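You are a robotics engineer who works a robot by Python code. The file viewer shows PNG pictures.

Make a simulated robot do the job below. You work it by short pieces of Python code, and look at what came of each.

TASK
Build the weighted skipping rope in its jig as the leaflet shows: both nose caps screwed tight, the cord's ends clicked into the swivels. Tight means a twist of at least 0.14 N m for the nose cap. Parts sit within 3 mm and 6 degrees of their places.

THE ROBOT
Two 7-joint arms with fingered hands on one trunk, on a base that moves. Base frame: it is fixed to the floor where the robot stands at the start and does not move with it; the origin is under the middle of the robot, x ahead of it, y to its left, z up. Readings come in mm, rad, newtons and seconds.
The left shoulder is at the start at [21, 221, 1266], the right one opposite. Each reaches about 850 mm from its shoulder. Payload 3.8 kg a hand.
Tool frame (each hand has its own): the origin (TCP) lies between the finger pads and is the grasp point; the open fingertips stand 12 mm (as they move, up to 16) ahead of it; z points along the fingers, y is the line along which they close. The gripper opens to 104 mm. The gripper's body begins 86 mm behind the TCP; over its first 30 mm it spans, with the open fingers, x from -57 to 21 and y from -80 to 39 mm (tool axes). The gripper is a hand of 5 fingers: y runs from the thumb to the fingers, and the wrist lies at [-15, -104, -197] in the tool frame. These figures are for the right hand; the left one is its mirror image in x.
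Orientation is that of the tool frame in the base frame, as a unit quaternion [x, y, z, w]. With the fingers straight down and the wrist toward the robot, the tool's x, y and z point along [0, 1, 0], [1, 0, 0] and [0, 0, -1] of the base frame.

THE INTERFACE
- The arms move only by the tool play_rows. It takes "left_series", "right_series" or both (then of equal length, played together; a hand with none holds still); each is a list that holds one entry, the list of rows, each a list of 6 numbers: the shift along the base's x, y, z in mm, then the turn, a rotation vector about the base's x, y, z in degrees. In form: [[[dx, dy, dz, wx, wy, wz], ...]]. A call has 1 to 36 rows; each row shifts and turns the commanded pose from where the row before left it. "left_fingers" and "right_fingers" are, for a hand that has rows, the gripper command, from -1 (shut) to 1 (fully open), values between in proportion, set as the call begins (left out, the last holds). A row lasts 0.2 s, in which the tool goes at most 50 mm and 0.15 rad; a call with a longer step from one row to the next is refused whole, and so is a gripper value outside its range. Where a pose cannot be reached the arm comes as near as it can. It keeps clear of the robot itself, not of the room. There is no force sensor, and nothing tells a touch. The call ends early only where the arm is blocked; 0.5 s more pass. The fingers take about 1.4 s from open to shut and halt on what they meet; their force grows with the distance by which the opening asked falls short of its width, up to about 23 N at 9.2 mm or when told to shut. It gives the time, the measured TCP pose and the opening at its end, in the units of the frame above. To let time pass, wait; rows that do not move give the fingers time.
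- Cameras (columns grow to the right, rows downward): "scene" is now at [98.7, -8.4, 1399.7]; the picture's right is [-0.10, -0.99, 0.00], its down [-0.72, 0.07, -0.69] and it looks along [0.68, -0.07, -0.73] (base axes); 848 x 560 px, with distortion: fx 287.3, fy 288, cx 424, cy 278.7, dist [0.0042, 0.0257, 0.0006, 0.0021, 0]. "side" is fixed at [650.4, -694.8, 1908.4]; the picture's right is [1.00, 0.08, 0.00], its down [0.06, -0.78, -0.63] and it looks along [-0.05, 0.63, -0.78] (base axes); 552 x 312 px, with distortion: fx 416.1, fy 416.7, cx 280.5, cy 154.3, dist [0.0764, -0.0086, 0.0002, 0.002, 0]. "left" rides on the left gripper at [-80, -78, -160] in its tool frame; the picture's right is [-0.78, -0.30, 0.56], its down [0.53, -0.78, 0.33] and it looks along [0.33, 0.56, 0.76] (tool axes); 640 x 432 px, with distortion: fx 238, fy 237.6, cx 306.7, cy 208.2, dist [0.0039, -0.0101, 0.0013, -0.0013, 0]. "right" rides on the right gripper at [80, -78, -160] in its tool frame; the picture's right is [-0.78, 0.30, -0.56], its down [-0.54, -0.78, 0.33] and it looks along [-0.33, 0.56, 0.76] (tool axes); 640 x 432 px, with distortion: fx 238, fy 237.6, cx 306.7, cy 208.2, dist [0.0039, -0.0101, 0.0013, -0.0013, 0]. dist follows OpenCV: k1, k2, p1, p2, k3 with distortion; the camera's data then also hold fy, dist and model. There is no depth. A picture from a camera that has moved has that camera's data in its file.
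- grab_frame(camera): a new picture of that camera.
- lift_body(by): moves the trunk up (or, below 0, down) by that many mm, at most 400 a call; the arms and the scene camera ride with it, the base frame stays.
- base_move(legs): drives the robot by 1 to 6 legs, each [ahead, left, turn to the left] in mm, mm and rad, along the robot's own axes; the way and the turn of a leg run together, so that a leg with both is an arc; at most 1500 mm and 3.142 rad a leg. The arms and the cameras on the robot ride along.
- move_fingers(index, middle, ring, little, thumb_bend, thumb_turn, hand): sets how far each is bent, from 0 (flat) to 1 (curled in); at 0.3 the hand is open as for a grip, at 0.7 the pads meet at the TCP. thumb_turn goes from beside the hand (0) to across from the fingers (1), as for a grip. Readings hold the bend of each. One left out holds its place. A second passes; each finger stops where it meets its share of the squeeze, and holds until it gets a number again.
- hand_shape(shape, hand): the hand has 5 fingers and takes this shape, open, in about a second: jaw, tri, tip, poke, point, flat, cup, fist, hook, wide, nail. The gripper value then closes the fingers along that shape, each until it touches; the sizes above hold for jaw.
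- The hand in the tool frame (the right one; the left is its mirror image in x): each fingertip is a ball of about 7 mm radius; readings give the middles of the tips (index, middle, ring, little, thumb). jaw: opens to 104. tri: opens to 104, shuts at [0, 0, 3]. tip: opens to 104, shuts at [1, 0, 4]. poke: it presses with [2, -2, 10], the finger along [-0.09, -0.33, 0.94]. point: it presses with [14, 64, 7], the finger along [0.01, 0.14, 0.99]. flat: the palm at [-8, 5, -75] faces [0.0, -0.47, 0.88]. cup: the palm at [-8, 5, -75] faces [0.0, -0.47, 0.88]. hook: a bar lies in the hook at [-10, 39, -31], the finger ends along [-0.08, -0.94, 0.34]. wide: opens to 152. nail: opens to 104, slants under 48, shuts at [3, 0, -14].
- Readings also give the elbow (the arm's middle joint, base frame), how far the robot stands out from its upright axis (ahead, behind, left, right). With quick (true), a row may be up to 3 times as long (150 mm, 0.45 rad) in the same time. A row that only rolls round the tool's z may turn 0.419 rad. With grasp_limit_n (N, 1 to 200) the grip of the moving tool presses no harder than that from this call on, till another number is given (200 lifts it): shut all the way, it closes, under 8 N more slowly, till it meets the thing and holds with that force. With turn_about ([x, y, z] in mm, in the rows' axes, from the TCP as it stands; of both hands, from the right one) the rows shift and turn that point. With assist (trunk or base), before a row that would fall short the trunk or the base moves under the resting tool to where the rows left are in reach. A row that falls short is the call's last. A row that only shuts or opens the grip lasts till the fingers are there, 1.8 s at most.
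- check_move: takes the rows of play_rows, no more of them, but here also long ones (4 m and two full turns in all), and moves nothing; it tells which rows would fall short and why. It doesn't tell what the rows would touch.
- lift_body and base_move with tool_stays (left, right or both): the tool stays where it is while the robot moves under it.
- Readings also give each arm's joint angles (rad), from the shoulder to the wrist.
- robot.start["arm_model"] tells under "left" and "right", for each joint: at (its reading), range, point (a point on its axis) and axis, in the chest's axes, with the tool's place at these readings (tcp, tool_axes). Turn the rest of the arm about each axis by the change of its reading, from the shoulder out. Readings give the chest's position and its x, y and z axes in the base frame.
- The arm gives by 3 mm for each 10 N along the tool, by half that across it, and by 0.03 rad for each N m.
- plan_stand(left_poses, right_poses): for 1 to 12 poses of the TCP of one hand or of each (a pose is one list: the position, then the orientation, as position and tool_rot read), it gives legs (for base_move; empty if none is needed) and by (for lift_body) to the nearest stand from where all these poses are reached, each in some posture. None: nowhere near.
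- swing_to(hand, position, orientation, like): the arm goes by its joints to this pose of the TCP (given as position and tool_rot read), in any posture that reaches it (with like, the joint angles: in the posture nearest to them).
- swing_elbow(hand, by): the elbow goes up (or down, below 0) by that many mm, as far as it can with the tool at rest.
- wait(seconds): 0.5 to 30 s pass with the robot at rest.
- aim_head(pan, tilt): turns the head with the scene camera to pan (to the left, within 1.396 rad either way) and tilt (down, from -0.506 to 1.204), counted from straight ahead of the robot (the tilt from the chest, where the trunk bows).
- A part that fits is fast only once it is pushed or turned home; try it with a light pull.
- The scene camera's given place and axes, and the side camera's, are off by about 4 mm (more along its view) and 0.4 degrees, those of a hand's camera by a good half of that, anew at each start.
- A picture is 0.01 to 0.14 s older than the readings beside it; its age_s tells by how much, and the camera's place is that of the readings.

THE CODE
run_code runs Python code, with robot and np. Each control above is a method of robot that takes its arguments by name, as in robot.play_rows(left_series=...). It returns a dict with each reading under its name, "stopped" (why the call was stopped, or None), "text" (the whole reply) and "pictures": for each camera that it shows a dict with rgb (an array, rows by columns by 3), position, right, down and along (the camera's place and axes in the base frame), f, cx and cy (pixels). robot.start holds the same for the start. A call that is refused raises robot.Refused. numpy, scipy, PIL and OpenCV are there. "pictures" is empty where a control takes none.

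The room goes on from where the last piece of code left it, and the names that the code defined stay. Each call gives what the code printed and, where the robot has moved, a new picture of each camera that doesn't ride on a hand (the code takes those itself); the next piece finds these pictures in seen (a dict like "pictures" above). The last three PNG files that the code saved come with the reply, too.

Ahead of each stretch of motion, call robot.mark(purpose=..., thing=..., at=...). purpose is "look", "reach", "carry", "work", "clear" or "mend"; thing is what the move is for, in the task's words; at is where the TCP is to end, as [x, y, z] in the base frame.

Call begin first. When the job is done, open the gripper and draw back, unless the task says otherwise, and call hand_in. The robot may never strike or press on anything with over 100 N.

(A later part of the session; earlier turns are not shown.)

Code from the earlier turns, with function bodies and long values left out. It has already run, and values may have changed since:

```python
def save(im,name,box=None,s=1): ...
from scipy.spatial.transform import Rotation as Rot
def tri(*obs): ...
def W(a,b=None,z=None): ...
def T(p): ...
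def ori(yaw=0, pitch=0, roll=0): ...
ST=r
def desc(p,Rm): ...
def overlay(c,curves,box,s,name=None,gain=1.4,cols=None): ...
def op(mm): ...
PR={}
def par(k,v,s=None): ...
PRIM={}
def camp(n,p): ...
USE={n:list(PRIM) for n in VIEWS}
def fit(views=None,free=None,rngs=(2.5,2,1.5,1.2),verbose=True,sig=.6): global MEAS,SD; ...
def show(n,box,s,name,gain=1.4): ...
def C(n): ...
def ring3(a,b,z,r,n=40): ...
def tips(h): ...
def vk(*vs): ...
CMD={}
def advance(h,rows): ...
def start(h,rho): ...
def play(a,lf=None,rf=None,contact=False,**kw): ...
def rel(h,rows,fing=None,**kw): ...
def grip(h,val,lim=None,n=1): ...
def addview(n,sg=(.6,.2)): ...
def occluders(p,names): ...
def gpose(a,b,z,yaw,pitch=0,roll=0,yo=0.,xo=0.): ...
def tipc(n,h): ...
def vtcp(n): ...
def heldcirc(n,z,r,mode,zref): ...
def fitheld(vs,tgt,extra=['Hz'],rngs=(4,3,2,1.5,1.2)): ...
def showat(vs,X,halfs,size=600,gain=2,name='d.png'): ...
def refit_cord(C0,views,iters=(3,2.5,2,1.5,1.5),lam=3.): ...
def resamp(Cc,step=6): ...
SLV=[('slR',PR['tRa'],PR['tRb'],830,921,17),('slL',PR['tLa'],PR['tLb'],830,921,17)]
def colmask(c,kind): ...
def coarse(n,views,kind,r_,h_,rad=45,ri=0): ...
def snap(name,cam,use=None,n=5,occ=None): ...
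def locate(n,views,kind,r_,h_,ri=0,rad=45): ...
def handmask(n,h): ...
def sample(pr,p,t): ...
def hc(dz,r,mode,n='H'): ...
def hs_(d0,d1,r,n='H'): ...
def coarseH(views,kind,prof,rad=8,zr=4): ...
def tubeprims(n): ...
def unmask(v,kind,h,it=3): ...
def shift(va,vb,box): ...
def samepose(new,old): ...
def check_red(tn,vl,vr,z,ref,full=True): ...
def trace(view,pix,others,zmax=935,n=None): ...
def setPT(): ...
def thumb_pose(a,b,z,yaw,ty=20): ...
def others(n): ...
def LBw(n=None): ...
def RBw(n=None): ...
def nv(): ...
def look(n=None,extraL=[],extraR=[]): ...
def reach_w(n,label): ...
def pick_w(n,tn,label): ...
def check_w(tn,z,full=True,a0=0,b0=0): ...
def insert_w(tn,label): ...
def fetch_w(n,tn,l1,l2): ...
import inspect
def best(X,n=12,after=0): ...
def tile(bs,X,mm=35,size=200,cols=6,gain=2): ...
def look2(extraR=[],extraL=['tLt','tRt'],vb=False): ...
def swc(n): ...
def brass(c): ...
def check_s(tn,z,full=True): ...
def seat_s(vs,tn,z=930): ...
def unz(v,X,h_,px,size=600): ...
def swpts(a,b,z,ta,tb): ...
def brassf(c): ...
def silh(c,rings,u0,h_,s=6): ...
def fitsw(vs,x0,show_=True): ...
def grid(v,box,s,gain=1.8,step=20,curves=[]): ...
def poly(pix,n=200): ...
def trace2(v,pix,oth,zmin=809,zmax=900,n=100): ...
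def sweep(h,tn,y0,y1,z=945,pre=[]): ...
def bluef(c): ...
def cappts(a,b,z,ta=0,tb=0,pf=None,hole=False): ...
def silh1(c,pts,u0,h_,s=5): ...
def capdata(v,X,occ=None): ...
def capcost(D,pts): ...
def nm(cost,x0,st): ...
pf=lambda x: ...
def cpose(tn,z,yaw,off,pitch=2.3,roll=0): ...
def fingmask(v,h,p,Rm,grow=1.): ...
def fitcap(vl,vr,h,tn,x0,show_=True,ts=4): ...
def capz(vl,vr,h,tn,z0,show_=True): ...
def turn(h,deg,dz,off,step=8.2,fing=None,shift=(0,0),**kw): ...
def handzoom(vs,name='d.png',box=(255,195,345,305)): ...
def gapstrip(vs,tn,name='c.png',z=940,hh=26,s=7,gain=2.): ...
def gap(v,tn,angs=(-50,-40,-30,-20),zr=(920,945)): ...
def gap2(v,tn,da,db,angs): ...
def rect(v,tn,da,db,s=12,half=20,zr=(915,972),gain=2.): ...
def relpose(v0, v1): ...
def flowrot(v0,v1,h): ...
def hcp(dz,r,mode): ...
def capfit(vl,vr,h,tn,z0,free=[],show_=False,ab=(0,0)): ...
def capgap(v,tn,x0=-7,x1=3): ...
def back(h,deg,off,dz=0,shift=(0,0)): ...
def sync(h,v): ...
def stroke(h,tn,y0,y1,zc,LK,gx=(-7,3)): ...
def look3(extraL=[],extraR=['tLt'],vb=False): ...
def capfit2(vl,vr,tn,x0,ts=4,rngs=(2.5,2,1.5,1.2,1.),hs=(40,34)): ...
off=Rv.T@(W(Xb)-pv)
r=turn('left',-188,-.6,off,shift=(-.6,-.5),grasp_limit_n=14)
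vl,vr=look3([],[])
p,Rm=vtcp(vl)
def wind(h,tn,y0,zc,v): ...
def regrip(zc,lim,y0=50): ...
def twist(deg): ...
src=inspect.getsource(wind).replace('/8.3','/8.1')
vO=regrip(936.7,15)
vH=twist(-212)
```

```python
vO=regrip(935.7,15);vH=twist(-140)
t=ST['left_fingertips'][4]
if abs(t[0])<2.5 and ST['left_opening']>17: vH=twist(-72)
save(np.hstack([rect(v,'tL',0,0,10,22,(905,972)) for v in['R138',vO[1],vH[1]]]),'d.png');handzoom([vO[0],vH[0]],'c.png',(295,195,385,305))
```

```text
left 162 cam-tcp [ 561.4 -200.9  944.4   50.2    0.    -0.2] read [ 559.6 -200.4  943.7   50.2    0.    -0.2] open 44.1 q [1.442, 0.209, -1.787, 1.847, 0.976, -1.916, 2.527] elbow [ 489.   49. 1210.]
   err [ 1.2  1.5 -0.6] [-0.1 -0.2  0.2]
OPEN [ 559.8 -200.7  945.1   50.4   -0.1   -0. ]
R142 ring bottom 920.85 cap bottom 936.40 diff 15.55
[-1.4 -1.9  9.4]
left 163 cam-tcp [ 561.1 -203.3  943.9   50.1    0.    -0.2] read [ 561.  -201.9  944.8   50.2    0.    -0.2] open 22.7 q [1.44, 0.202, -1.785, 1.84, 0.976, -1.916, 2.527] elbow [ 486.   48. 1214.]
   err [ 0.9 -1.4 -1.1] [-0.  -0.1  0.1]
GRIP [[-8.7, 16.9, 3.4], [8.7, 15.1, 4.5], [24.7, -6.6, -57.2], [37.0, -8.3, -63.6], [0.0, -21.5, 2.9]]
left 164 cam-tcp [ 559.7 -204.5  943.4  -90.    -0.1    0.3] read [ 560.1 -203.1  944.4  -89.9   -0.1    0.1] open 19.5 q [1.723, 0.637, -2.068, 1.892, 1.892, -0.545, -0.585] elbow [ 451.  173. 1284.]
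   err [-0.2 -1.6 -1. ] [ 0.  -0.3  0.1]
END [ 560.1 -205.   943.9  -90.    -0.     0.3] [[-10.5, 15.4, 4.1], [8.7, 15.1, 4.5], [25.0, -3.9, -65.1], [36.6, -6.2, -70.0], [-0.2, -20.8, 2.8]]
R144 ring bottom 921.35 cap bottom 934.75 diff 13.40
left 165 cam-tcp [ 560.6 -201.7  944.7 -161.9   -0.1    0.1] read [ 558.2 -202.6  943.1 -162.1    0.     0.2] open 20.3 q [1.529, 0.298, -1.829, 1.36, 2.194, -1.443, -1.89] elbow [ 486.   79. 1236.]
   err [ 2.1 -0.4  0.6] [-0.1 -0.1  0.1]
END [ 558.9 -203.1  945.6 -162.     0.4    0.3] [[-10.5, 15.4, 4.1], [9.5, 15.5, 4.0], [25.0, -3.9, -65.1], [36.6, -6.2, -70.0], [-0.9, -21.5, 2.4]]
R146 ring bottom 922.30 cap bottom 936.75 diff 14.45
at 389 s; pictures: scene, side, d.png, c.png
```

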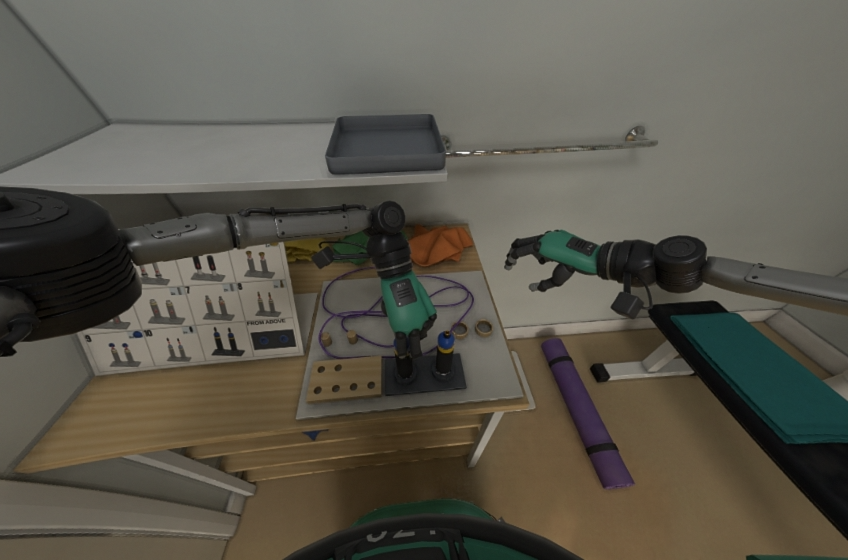

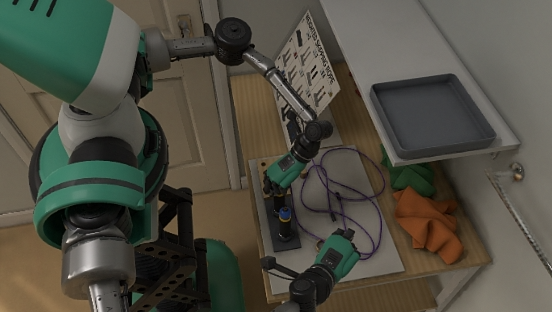

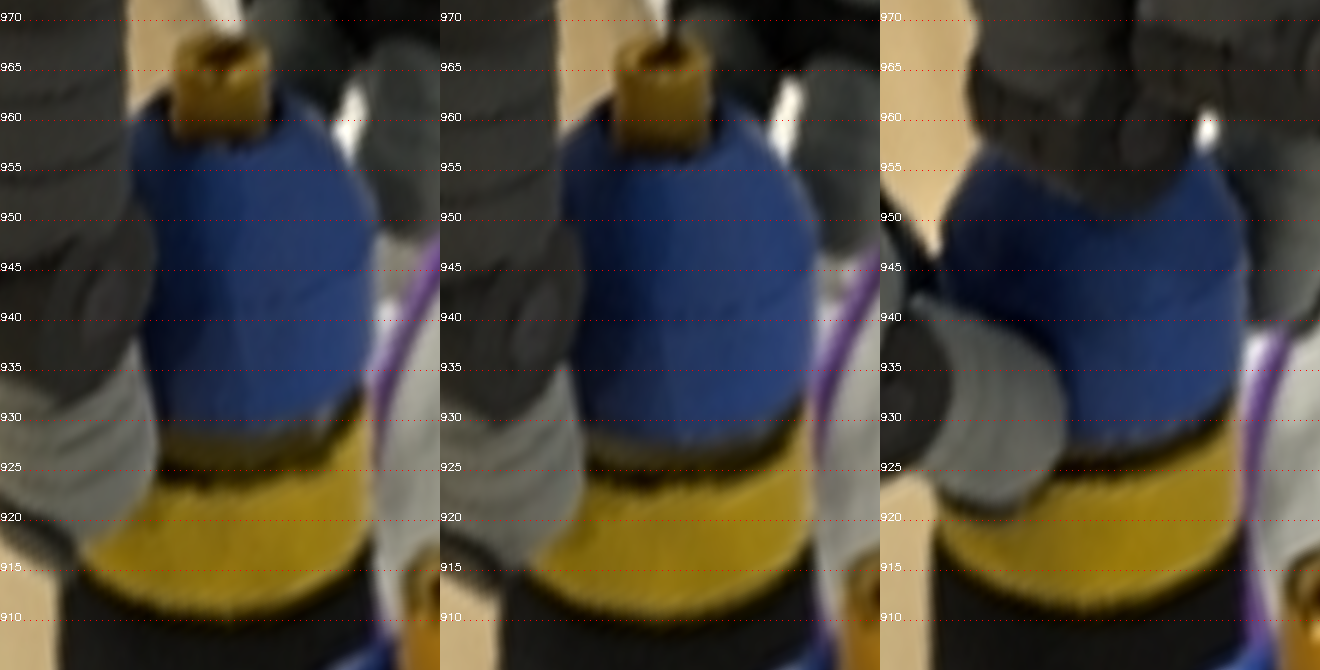

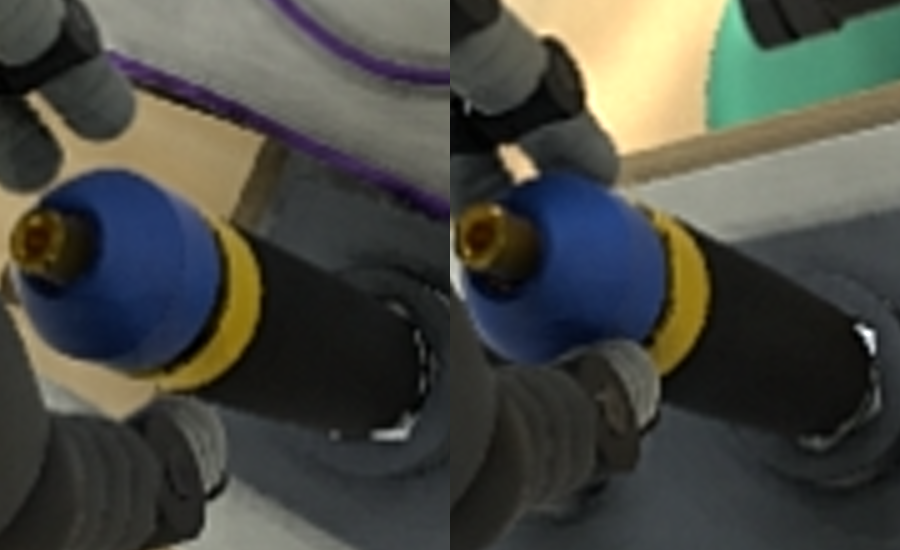

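```python
robot.mark(purpose='work',thing='screw the left nose cap tight',at=W(PR['tLa'],PR['tLb'],943).tolist())
vO=regrip(934.4,23);TOT=824
for d in(90,32,32,30,28):
    vH=twist(-d);TOT+=d;t=np.array(ST['left_fingertips'])
    if abs(t[4,0])>2.5 or ST['left_opening']<16 or abs(t[0,0]+t[1,0])>4: break
print(TOT)
save(np.hstack([rect(v,'tL',0,0,10,22,(905,972)) for v in['R142',vO[1],vH[1]]]),'d.png');handzoom([vO[0],vH[0]],'c.png',(295,195,385,305))
```

```text
left 166 cam-tcp [ 561.9 -203.   942.1   49.8    0.1    0.3] read [ 559.2 -200.   942.4   49.8    0.     0.4] open 43.9 q [1.426, 0.206, -1.775, 1.84, 0.963, -1.929, 2.512] elbow [ 488.   49. 1206.]
   err [ 1.8 -0.7 -1.6] [ 0.3  0.2 -0.2]
OPEN [ 561.4 -202.3  941.3   49.8   -0.1    0.5]
R148 ring bottom 920.85 cap bottom 935.55 diff 14.70
[ 0.9 -1.7  6.9]
left 167 cam-tcp [ 559.4 -201.4  943.5   50.     0.1    0.3] read [ 559.7 -200.4  944.2   49.9    0.     0.4] open 24.8 q [1.428, 0.206, -1.772, 1.845, 0.967, -1.934, 2.513] elbow [ 488.   49. 1206.]
   err [-1.1  0.9  0.2] [0.3 0.2 0. ]
GRIP [[-9.0, 17.3, 4.1], [8.2, 14.5, 5.1], [24.9, -7.1, -54.8], [36.1, -8.3, -61.7], [0.6, -23.8, 3.5]]
left 168 cam-tcp [ 563.1 -205.6  945.5  -39.8    0.1    0.2] read [ 561.9 -203.8  943.9  -39.8   -0.     0.2] open 18.8 q [1.751, 0.614, -2.112, 2.154, 0.717, -0.796, 1.264] elbow [ 454.  167. 1287.]
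   err [0.6 0.1 2.6] [ 0.1 -0.2  0.2]
END [ 562.2 -204.5  944.6  -39.7   -0.1    0.2] [[-9.7, 17.6, 3.9], [9.9, 16.0, 4.1], [24.5, -5.4, -65.8], [36.8, -6.3, -70.2], [0.1, -19.1, 2.5]]
R150 ring bottom 919.25 cap bottom 933.35 diff 14.10
left 169 cam-tcp [ 560.7 -204.   944.3  -71.9   -0.1    0.1] read [ 560.3 -203.2  945.   -71.9   -0.2    0.1] open 19.3 q [1.934, 0.565, -2.295, 2.021, 1.421, -0.33, 0.243] elbow [ 453.  155. 1329.]
   err [-0.5  1.2  1.6] [ 0.2 -0.1  0.1]
END [ 560.9 -204.7  944.5  -71.9   -0.     0.2] [[-8.8, 17.2, 4.2], [10.0, 14.9, 3.0], [24.5, -5.4, -65.8], [36.8, -6.3, -70.2], [0.1, -19.1, 2.5]]
R152 ring bottom 920.65 cap bottom 929.50 diff 8.85
left 170 cam-tcp [ 558.7 -204.6  943.2 -103.9    0.    -0.1] read [ 559.2 -204.1  945.1 -104.     0.1   -0.1] open 18.9 q [1.646, 0.616, -1.965, 1.792, 2.075, -0.733, -0.962] elbow [ 456.  163. 1263.]
   err [-1.3 -0.1  0.6] [-0.   0.1  0.1]
END [ 559.  -205.7  943.8 -104.     0.1    0.1] [[-7.9, 17.3, 3.8], [10.2, 15.1, 4.0], [24.5, -5.4, -65.8], [36.8, -6.3, -70.2], [0.1, -19.1, 2.5]]
R154 ring bottom 921.30 cap bottom 934.75 diff 13.45
left 171 cam-tcp [ 559.8 -203.3  943.6 -133.8    0.2    0.2] read [ 559.2 -202.7  944.9 -133.8    0.1    0.1] open 18.5 q [1.553, 0.475, -1.85, 1.557, 2.206, -1.126, -1.499] elbow [ 474.  125. 1246.]
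   err [-0.   0.   1.2] [-0.3  0.   0.3]
END [ 558.8 -204.5  944.2 -133.8    0.5    0.2] [[-9.7, 16.4, 4.0], [10.2, 15.1, 4.0], [24.5, -5.4, -65.8], [36.8, -6.3, -70.2], [2.0, -19.8, 3.0]]
R156 ring bottom 922.35 cap bottom 931.60 diff 9.25
left 172 cam-tcp [ 559.1 -201.2  943.8 -162.2    0.1    0.3] read [ 558.9 -200.7  944.8 -162.2    0.1    0.3] open 19.8 q [1.525, 0.304, -1.827, 1.36, 2.192, -1.445, -1.899] elbow [ 486.   76. 1237.]
   err [-0.5  1.   1.5] [-0.4  0.1 -0.1]
END [ 558.  -202.7  944.7 -161.6    0.6    0.3] [[-8.7, 15.7, 4.7], [8.4, 15.1, 3.9], [24.5, -5.4, -65.8], [36.8, -6.3, -70.2], [1.4, -21.2, 3.2]]
R158 ring bottom 923.80 cap bottom 937.80 diff 14.00
1036
at 408 s; pictures: scene, side, d.png, c.png
```

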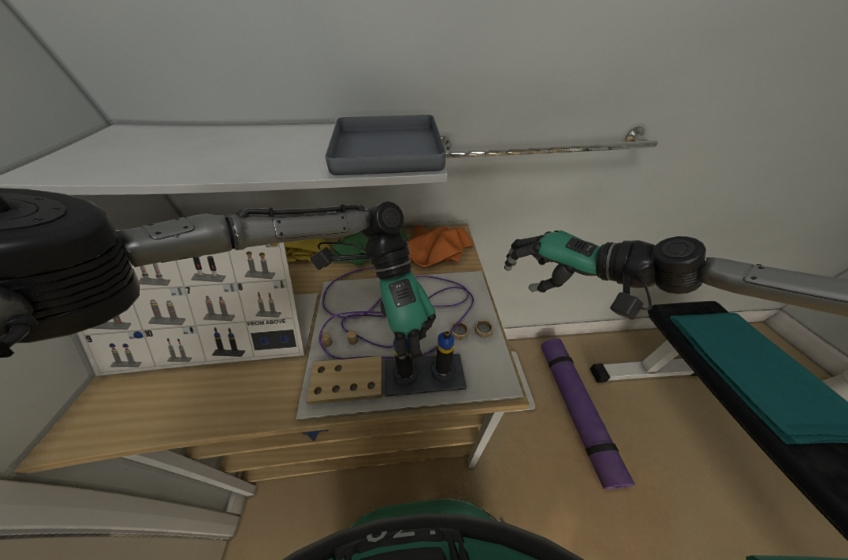

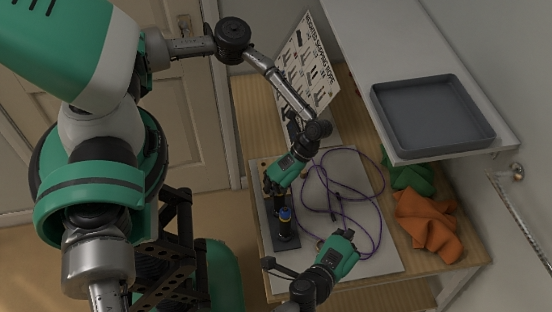

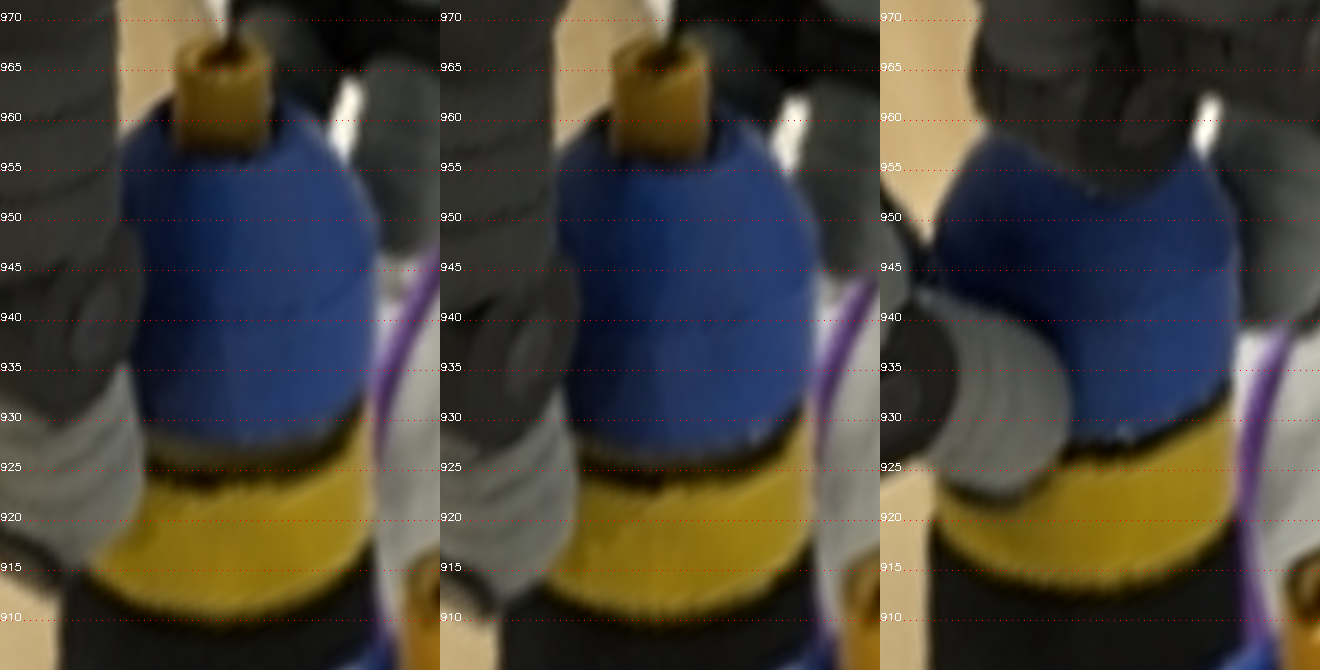

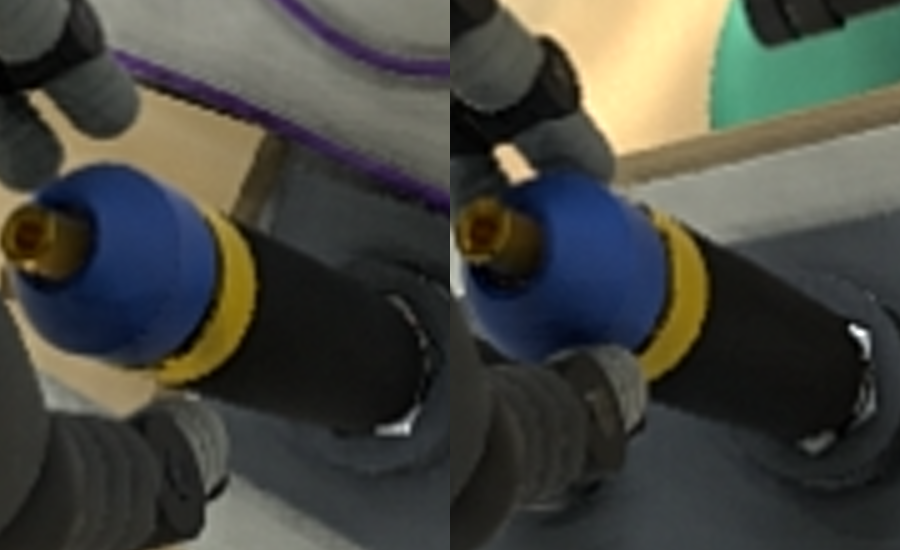

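```python
vO=regrip(933.8,23,25)
for d in(40,20,18,16,16,16):
    vH=twist(-d);TOT+=d;t=np.array(ST['left_fingertips'])
    if abs(t[4,0])>2.8 or ST['left_opening']<15 or abs(t[0,0]+t[1,0])>4.5: break
print(TOT)
save(np.hstack([rect(v,'tL',0,0,10,22,(905,972)) for v in['R148',vO[1],vH[1]]]),'d.png');handzoom([vO[0],vH[0]],'c.png',(295,195,385,305))
```

```text
left 173 cam-tcp [ 560.5 -203.3  944.1   25.1    0.    -0.2] read [ 560.3 -201.1  942.9   25.    -0.1   -0.2] open 44.0 q [1.44, 0.339, -1.815, 2.018, 0.761, -1.744, 2.173] elbow [ 478.   91. 1214.]
   err [ 0.1 -0.6  1. ] [-0.1 -0.1  0.1]
OPEN [ 559.5 -202.3  944.3   25.1   -0.1    0.1]
R160 ring bottom 920.85 cap bottom 934.75 diff 13.90
[-0.7 -0.2 10.5]
left 174 cam-tcp [ 561.6 -201.8  942.7   25.     0.1   -0.1] read [ 561.4 -201.5  940.7   24.9    0.1    0. ] open 22.2 q [1.44, 0.339, -1.817, 2.012, 0.757, -1.74, 2.168] elbow [ 481.   89. 1212.]
   err [ 1.4  0.8 -0.4] [-0.  -0.1 -0. ]
GRIP [[-9.1, 18.4, 4.2], [8.8, 15.4, 4.7], [25.9, -7.2, -55.5], [37.1, -8.8, -62.2], [-0.4, -23.3, 3.4]]
left 175 cam-tcp [ 562.  -203.7  943.   -14.8    0.4    0.1] read [ 560.6 -201.7  941.8  -14.9    0.2    0.1] open 18.0 q [1.58, 0.557, -1.948, 2.176, 0.628, -1.232, 1.632] elbow [ 463.  153. 1245.]
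   err [2.6 0.5 0.1] [ 0.  -0.5  0.2]
END [ 561.2 -203.2  942.4  -14.8    0.3    0.1] [[-8.3, 17.9, 4.8], [10.6, 15.3, 3.7], [24.9, -5.4, -66.0], [37.6, -5.5, -71.2], [-0.6, -19.7, 3.3]]
R162 ring bottom 920.05 cap bottom 933.90 diff 13.85
left 176 cam-tcp [ 560.7 -204.5  941.7  -34.9    0.2    0.2] read [ 560.1 -202.   941.7  -34.8    0.     0.3] open 18.4 q [1.646, 0.642, -2.009, 2.171, 0.679, -0.927, 1.293] elbow [ 454.  173. 1260.]
   err [ 2.1  0.1 -1.2] [ 0.  -0.3  0.2]
END [ 560.5 -203.6  942.3  -34.6    0.1    0.2] [[-8.3, 17.9, 4.8], [10.6, 15.3, 3.7], [24.9, -5.4, -66.0], [37.6, -5.5, -71.2], [-2.7, -19.5, 2.8]]
R164 ring bottom 919.60 cap bottom 933.10 diff 13.50
left 177 cam-tcp [ 561.5 -204.6  941.2  -52.3    0.1   -0. ] read [ 561.1 -201.7  941.8  -52.3   -0.1    0.1] open 18.0 q [1.717, 0.665, -2.089, 2.11, 0.855, -0.646, 0.908] elbow [ 447.  182. 1280.]
   err [ 3.2  0.2 -1.6] [-0.1 -0.1  0.7]
END [ 561.8 -203.8  941.7  -52.2   -0.1    0.2] [[-8.3, 17.9, 4.8], [9.8, 13.4, 2.6], [24.9, -5.4, -66.0], [37.6, -5.5, -71.2], [-4.7, -20.1, 3.4]]
R166 ring bottom 920.35 cap bottom 929.20 diff 8.85
1114
at 420 s; pictures: scene, side, d.png, c.png
```

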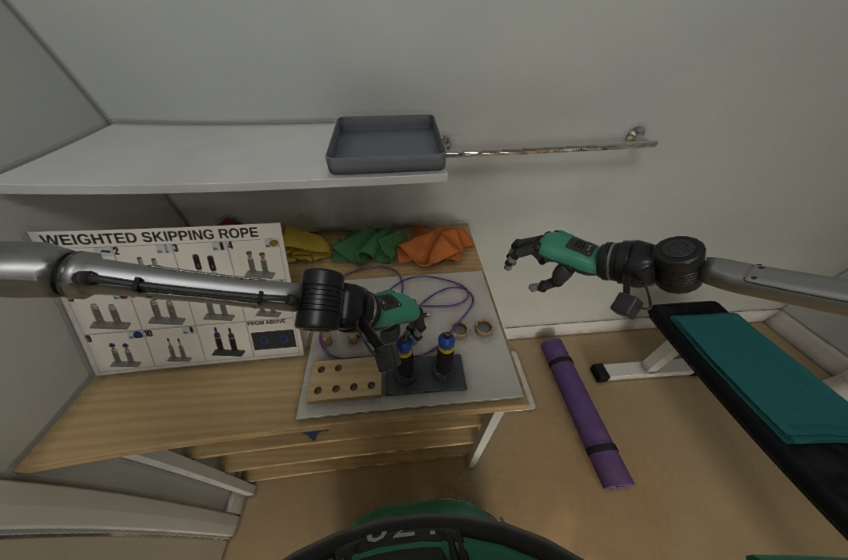

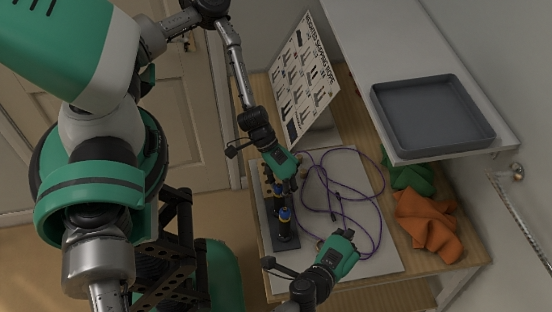

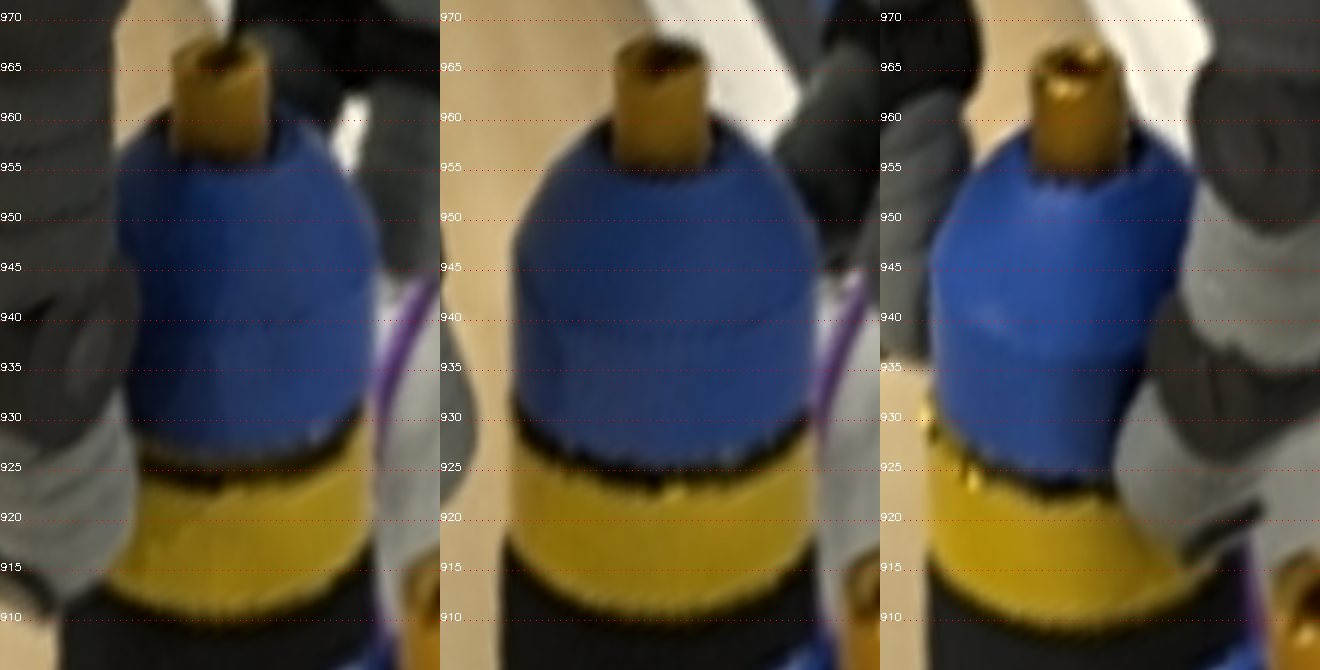

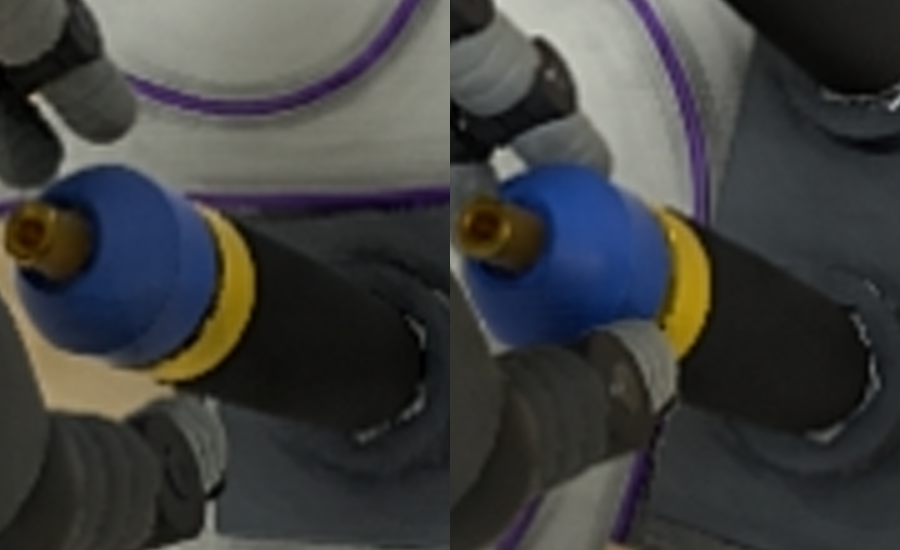

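```python
vH=twist(-13);q0=np.array(ST['left_joint angles']);tH=ST['left_fingertips']
assert ST['left_opening']>13
handzoom([vO[0],vH[0]],'c.png',(295,195,385,305))
robot.mark(purpose='clear',thing='left nose cap',at=W(560,-203,990).tolist())
r=grip('left',op(46));vl,vr=look3([],[]);print(desc(*vtcp(vH[0])),desc(*vtcp(vl)))
flowrot(vH[0],vl,'left');capgap(vr,'tL',-10,-3);print(np.array(ST['left_joint angles'])-q0)
save(np.hstack([rect(v,'tL',0,0,10,22,(905,972)) for v in[vO[1],vH[1],vr]]),'d.png')
```

```text
left 178 cam-tcp [ 560.1 -205.3  941.8  -65.8    0.2    0.2] read [ 560.4 -205.8  942.7  -65.8    0.2    0.3] open 11.9 q [1.822, 0.628, -2.194, 2.053, 1.143, -0.442, 0.515] elbow [ 449.  173. 1304.]
   err [ 2.3 -0.3 -0.9] [-0.1 -0.3  0.2]
END [ 559.9 -205.5  941.8  -65.9    0.3    0.3] [[-7.1, 0.0, 0.0], [7.8, 8.6, 2.1], [24.9, -5.4, -66.0], [37.6, -5.5, -71.2], [9.9, -0.3, -3.1]]
R168 ring bottom 921.25 cap bottom 938.00 diff 16.75
Traceback (most recent call last):
  File "code159", line 2, in <module>
    assert ST['left_opening']>13
           ^^^^^^^^^^^^^^^^^^^^^
AssertionError
at 422 s; pictures: scene, side
```

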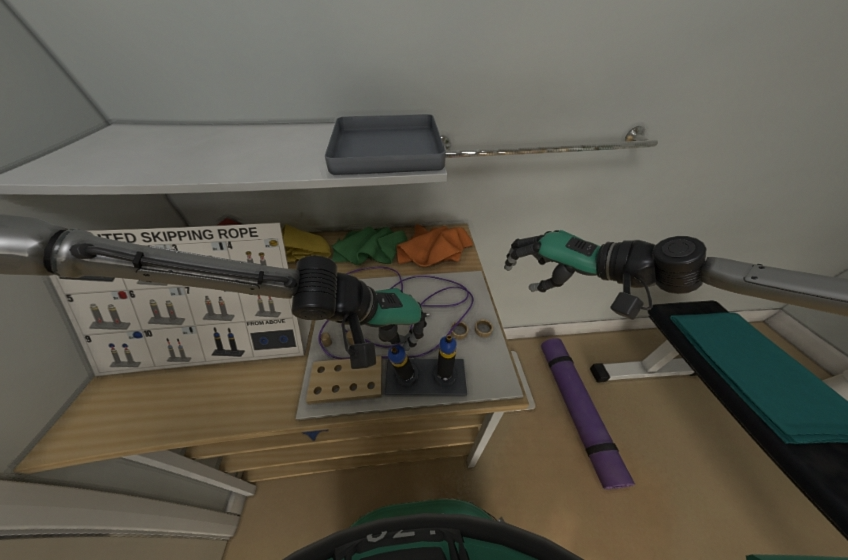

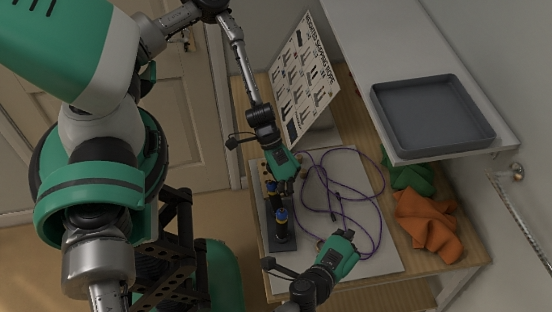

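```python
vl,vr=vH
cv=[ring3(PR['tRa'],PR['tRb'],931,15.6,30),ring3(PR['tLa'],PR['tLb'],931,15.6,30),ring3(PR['sockRa'],PR['sockRb'],830,23.7,30),ring3(PR['sockLa'],PR['sockLb'],830,23.7,30)]
save(np.hstack([overlay(C(vl),cv,(250,130,530,390),3.5,None,2.2,None)[:900],overlay(C(vr),cv,(0,30,160,300),3.4,None,2,None)[:900]]),'c.png')
snap('S168','scene',[]);snap('D168','side',[])
save(np.hstack([overlay(C('S168'),cv,(370,300,490,410),5,None,2,None),overlay(C('D168'),cv,(240,155,340,265),5,None,2,None)]),'d.png')
print(T(tips('left')).round(1));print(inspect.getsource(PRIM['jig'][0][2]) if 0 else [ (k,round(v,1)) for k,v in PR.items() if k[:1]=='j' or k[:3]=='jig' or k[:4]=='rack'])
print(PRIM['jig'],PRIM['sockRo'],PRIM['tLt'])
```

```text
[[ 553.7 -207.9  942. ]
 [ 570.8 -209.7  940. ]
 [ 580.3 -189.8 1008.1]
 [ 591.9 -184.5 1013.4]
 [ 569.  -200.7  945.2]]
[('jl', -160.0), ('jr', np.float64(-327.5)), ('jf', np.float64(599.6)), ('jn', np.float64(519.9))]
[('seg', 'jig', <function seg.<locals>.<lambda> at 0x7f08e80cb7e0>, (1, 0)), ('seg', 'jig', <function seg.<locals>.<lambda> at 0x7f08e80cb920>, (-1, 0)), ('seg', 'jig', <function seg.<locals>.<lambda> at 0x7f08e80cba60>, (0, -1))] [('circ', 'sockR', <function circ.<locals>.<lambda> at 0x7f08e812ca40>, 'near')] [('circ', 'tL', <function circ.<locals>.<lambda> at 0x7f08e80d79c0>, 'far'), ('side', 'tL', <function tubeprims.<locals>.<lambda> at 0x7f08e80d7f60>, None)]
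at 422 s; pictures: c.png, d.png
```

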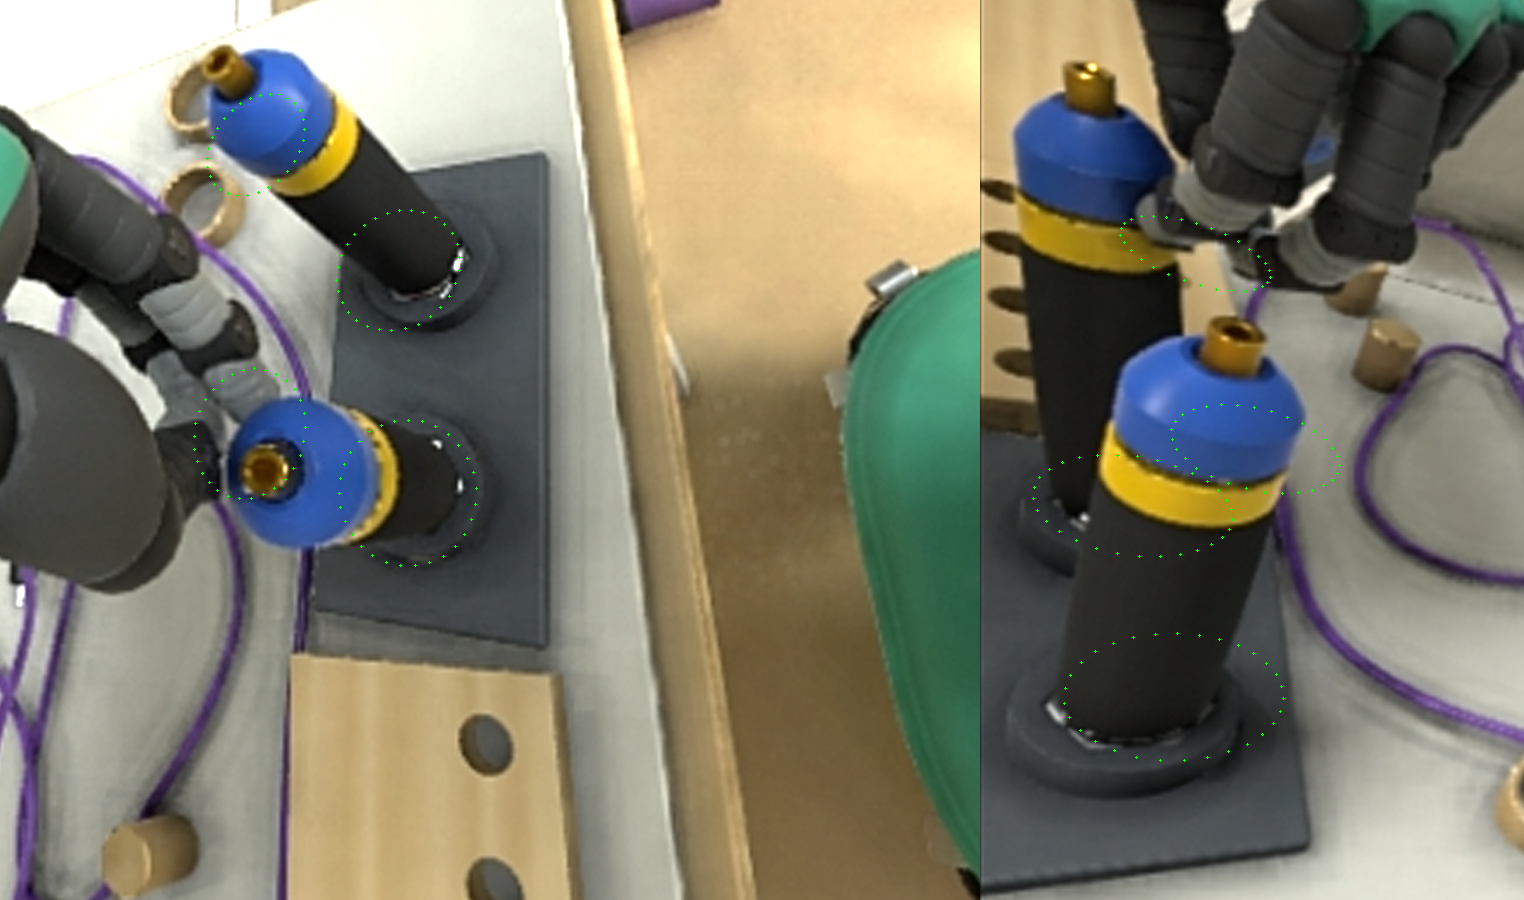

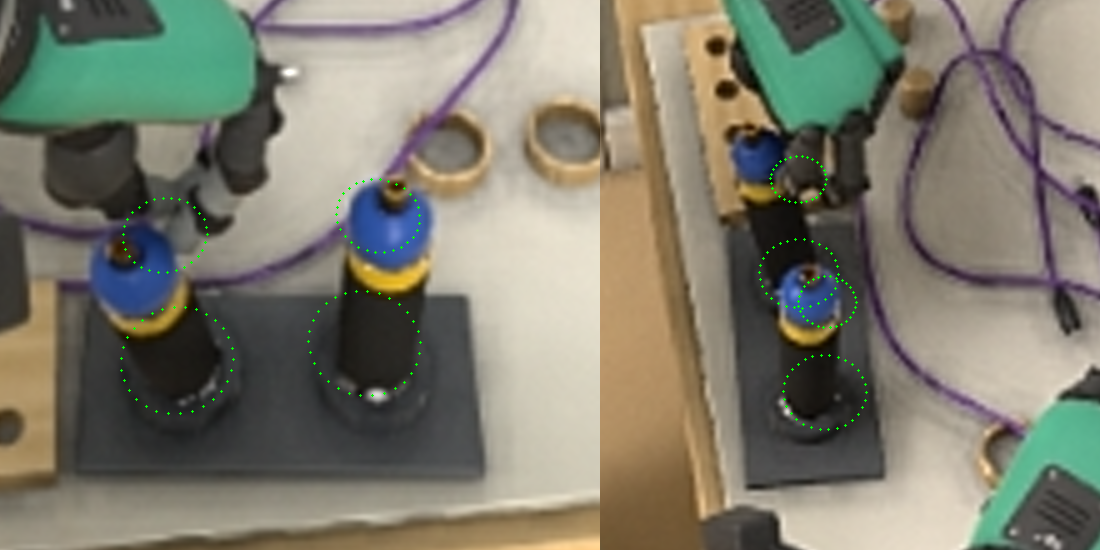

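```python
LB3=['rack','mat','hoL','hoR','pgL','pgR'];RB3=['mat','hoL','hoR','rack','pgL','pgR']
SLV0=list(SLV);print(SLV)
samepose(vr,'R160')
for i in range(6): PR['%s_%d'%(vl,i)]=0
USE[vl]=list(LB3);USE[vr]=list(RB3);fit([vl,vr],free=vk(vl,vr),rngs=(3,2,1.5,1.2))
par('Ja',554.5);par('Jb',-246);par('Jt',-5)
def jp(p,u,v,z): t=np.radians(p['Jt']);return np.array([p['Ja']+u*np.cos(t)-v*np.sin(t),p['Jb']+u*np.sin(t)+v*np.cos(t),z])
hw=(PR['jf']-PR['jn'])/2;jr=PR['jr']+242.9
PRIM['jig2']=[('seg','jig',lambda p:(jp(p,hw,-80,p['zj']),jp(p,hw,80,p['zj'])),(1,0)),('seg','jig',lambda p:(jp(p,-hw,-80,p['zj']),jp(p,-hw,80,p['zj'])),(-1,0)),('seg','jig',lambda p:(jp(p,-hw,jr,p['zj']),jp(p,hw,jr,p['zj'])),(0,-1))]
g=PRIM['sockRo'][0][2](PR);print(g,PRIM['jig'][0][2](PR))
PRIM['jig2']+=[('circ',n,(lambda s:lambda p:(*jp(p,0,s,g[2]),g[3]))(s),'near') for n,s in(('sockL',40),('sockR',-40))]
for v in(vl,vr,'S168','D168'): USE[v]=USE[v]+['jig2']
fit([vl,vr],free=['Ja','Jb','Jt'],rngs=(6,5,4,3,2,1.5,1.2))
save(np.hstack([show(vl,(250,130,530,390),3.5,None,2.2)[:900],show(vr,(0,30,160,300),3.4,None,2)[:900]]),'c.png')
print(jp(PR,0,40,0),jp(PR,0,-40,0))
```

```text
[('slR', np.float64(559.8588504629455), np.float64(-283.10213542262534), 830, 931, 17), ('slL', np.float64(559.5615693020874), np.float64(-203.05150593784597), 830, 931, 17)]
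L168 95 mad 0.14 [ 0.22 -0.27  0.1  -0.1   0.04  0.02]
R168 138 mad 0.23 [ 0.07  0.51 -0.89 -0.05 -0.13 -0.04]

(np.float64(559.422624814229), np.float64(-282.8151832475111), np.float64(830.0631891190785), np.float64(23.72668189771147)) (array([ 599.89599756, -160.17662562,  815.09839126]), array([ 599.1869927 , -327.67452075,  815.09839126]))
L168 161 mad 0.13 [ 0.22 -0.27  0.1  -0.1   0.04  0.02]
R168 165 mad 0.21 [ 0.07  0.51 -0.89 -0.05 -0.13 -0.04]
Ja 553.7(0.2), Jb -245.2(0.2), Jt -5.9(0.4)
[ 557.7708976  -205.44899132    0.        ] [ 549.57745978 -285.02830758    0.        ]
at 422 s; pictures: c.png
```

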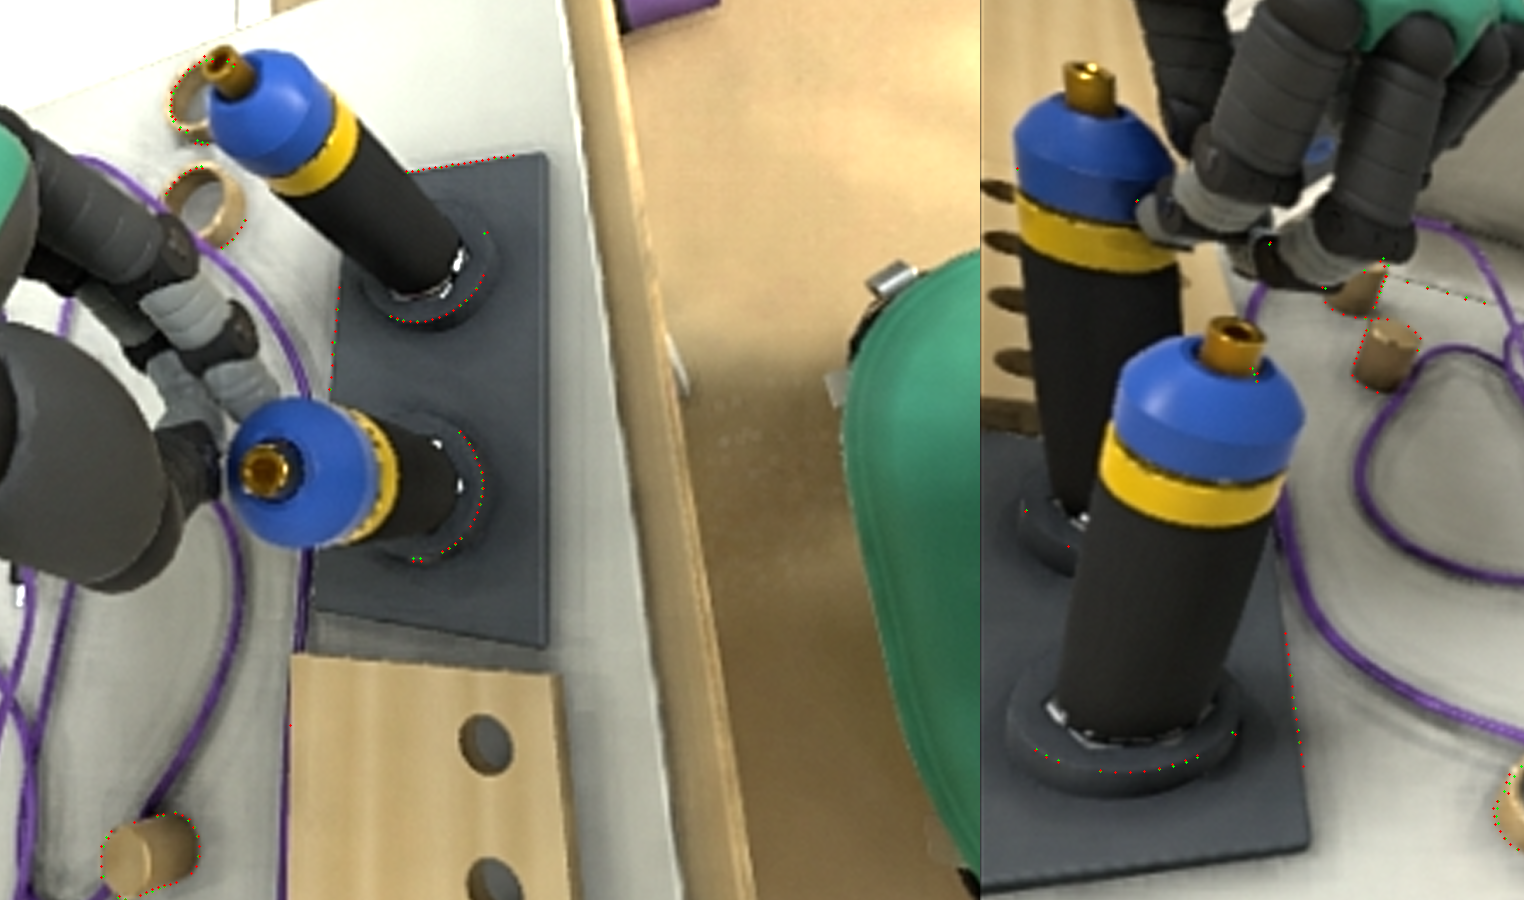

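```python
PR['sockLa'],PR['sockLb']=jp(PR,0,40,0)[:2];PR['sockRa'],PR['sockRb']=jp(PR,0,-40,0)[:2]
for n in'LR': PR['t%sa'%n],PR['t%sb'%n]=PR['sock%sa'%n],PR['sock%sb'%n]
SLV[:]=[('slR',PR['tRa'],PR['tRb'],830,958,17),('slL',PR['tLa'],PR['tLb'],830,958,17)]
LB3+=['jig2'];RB3+=['jig2']
top=tri((C(vl),(250+265/3.5,130+470/3.5)),(C(vr),(108/3.4,30+70/3.4)));print('left top',T(top[0]),top[1])
t2=tri((C(vl),(250+219/3.5,130+63/3.5)),(C(vr),(255/3.4,30+331/3.4)));print('right top',T(t2[0]),t2[1])
d=np.array([PR['tLa'],PR['tLb']])-T(top[0])[:2];d/=np.linalg.norm(d);print(d)
sync('left',vl)
robot.mark(purpose='mend',thing='let the left core come upright',at=W(580,-222,942).tolist())
r=rel('left',[[2*d[0],2*d[1],0]]+[[4.2*d[0],4.2*d[1],.2]]*6+[[2*d[0],2*d[1],0]],contact=True)
vl,vr=look3([],[]);print(desc(*vtcp(vl)),r['left_fingertips'])
cv=[ring3(PR['tRa'],PR['tRb'],931,15.6,30),ring3(PR['tLa'],PR['tLb'],931,15.6,30)]
save(np.hstack([overlay(C(vl),cv,(250,150,530,410),3.5,None,2.2,None)[:900],overlay(C(vr),cv,(0,30,160,300),3.4,None,2,None)[:900]]),'c.png')
```

```text
left top [ 535.0185986  -187.37969247  965.2       ] [[-0.8, 0.1], [-0.8, 0.1]]
right top [ 549.68505015 -284.70915974  964.8       ] [[-0.2, 0.0], [-0.3, 0.1]]
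[ 0.78308911 -0.62190951]
left 179 cam-tcp [ 582.1 -222.8  942.6  -65.9    0.1    0.1] read [ 581.5 -223.   942.8  -66.     0.2    0.2] open 0.0 q [1.817, 0.543, -2.178, 1.944, 1.26, -0.424, 0.438] elbow [ 461.  150. 1306.]
   err [-0.8  1.  -0.7] [-0.1 -0.2  0.2]
[ 582.1 -223.   943.   -66.     0.2    0.2] [[-8.9, 5.3, 2.9], [7.3, 3.0, 3.0], [25.2, -5.3, -64.8], [35.9, -5.6, -69.3], [-0.5, -0.3, 1.3]]
at 424 s; pictures: scene, side, c.png
```

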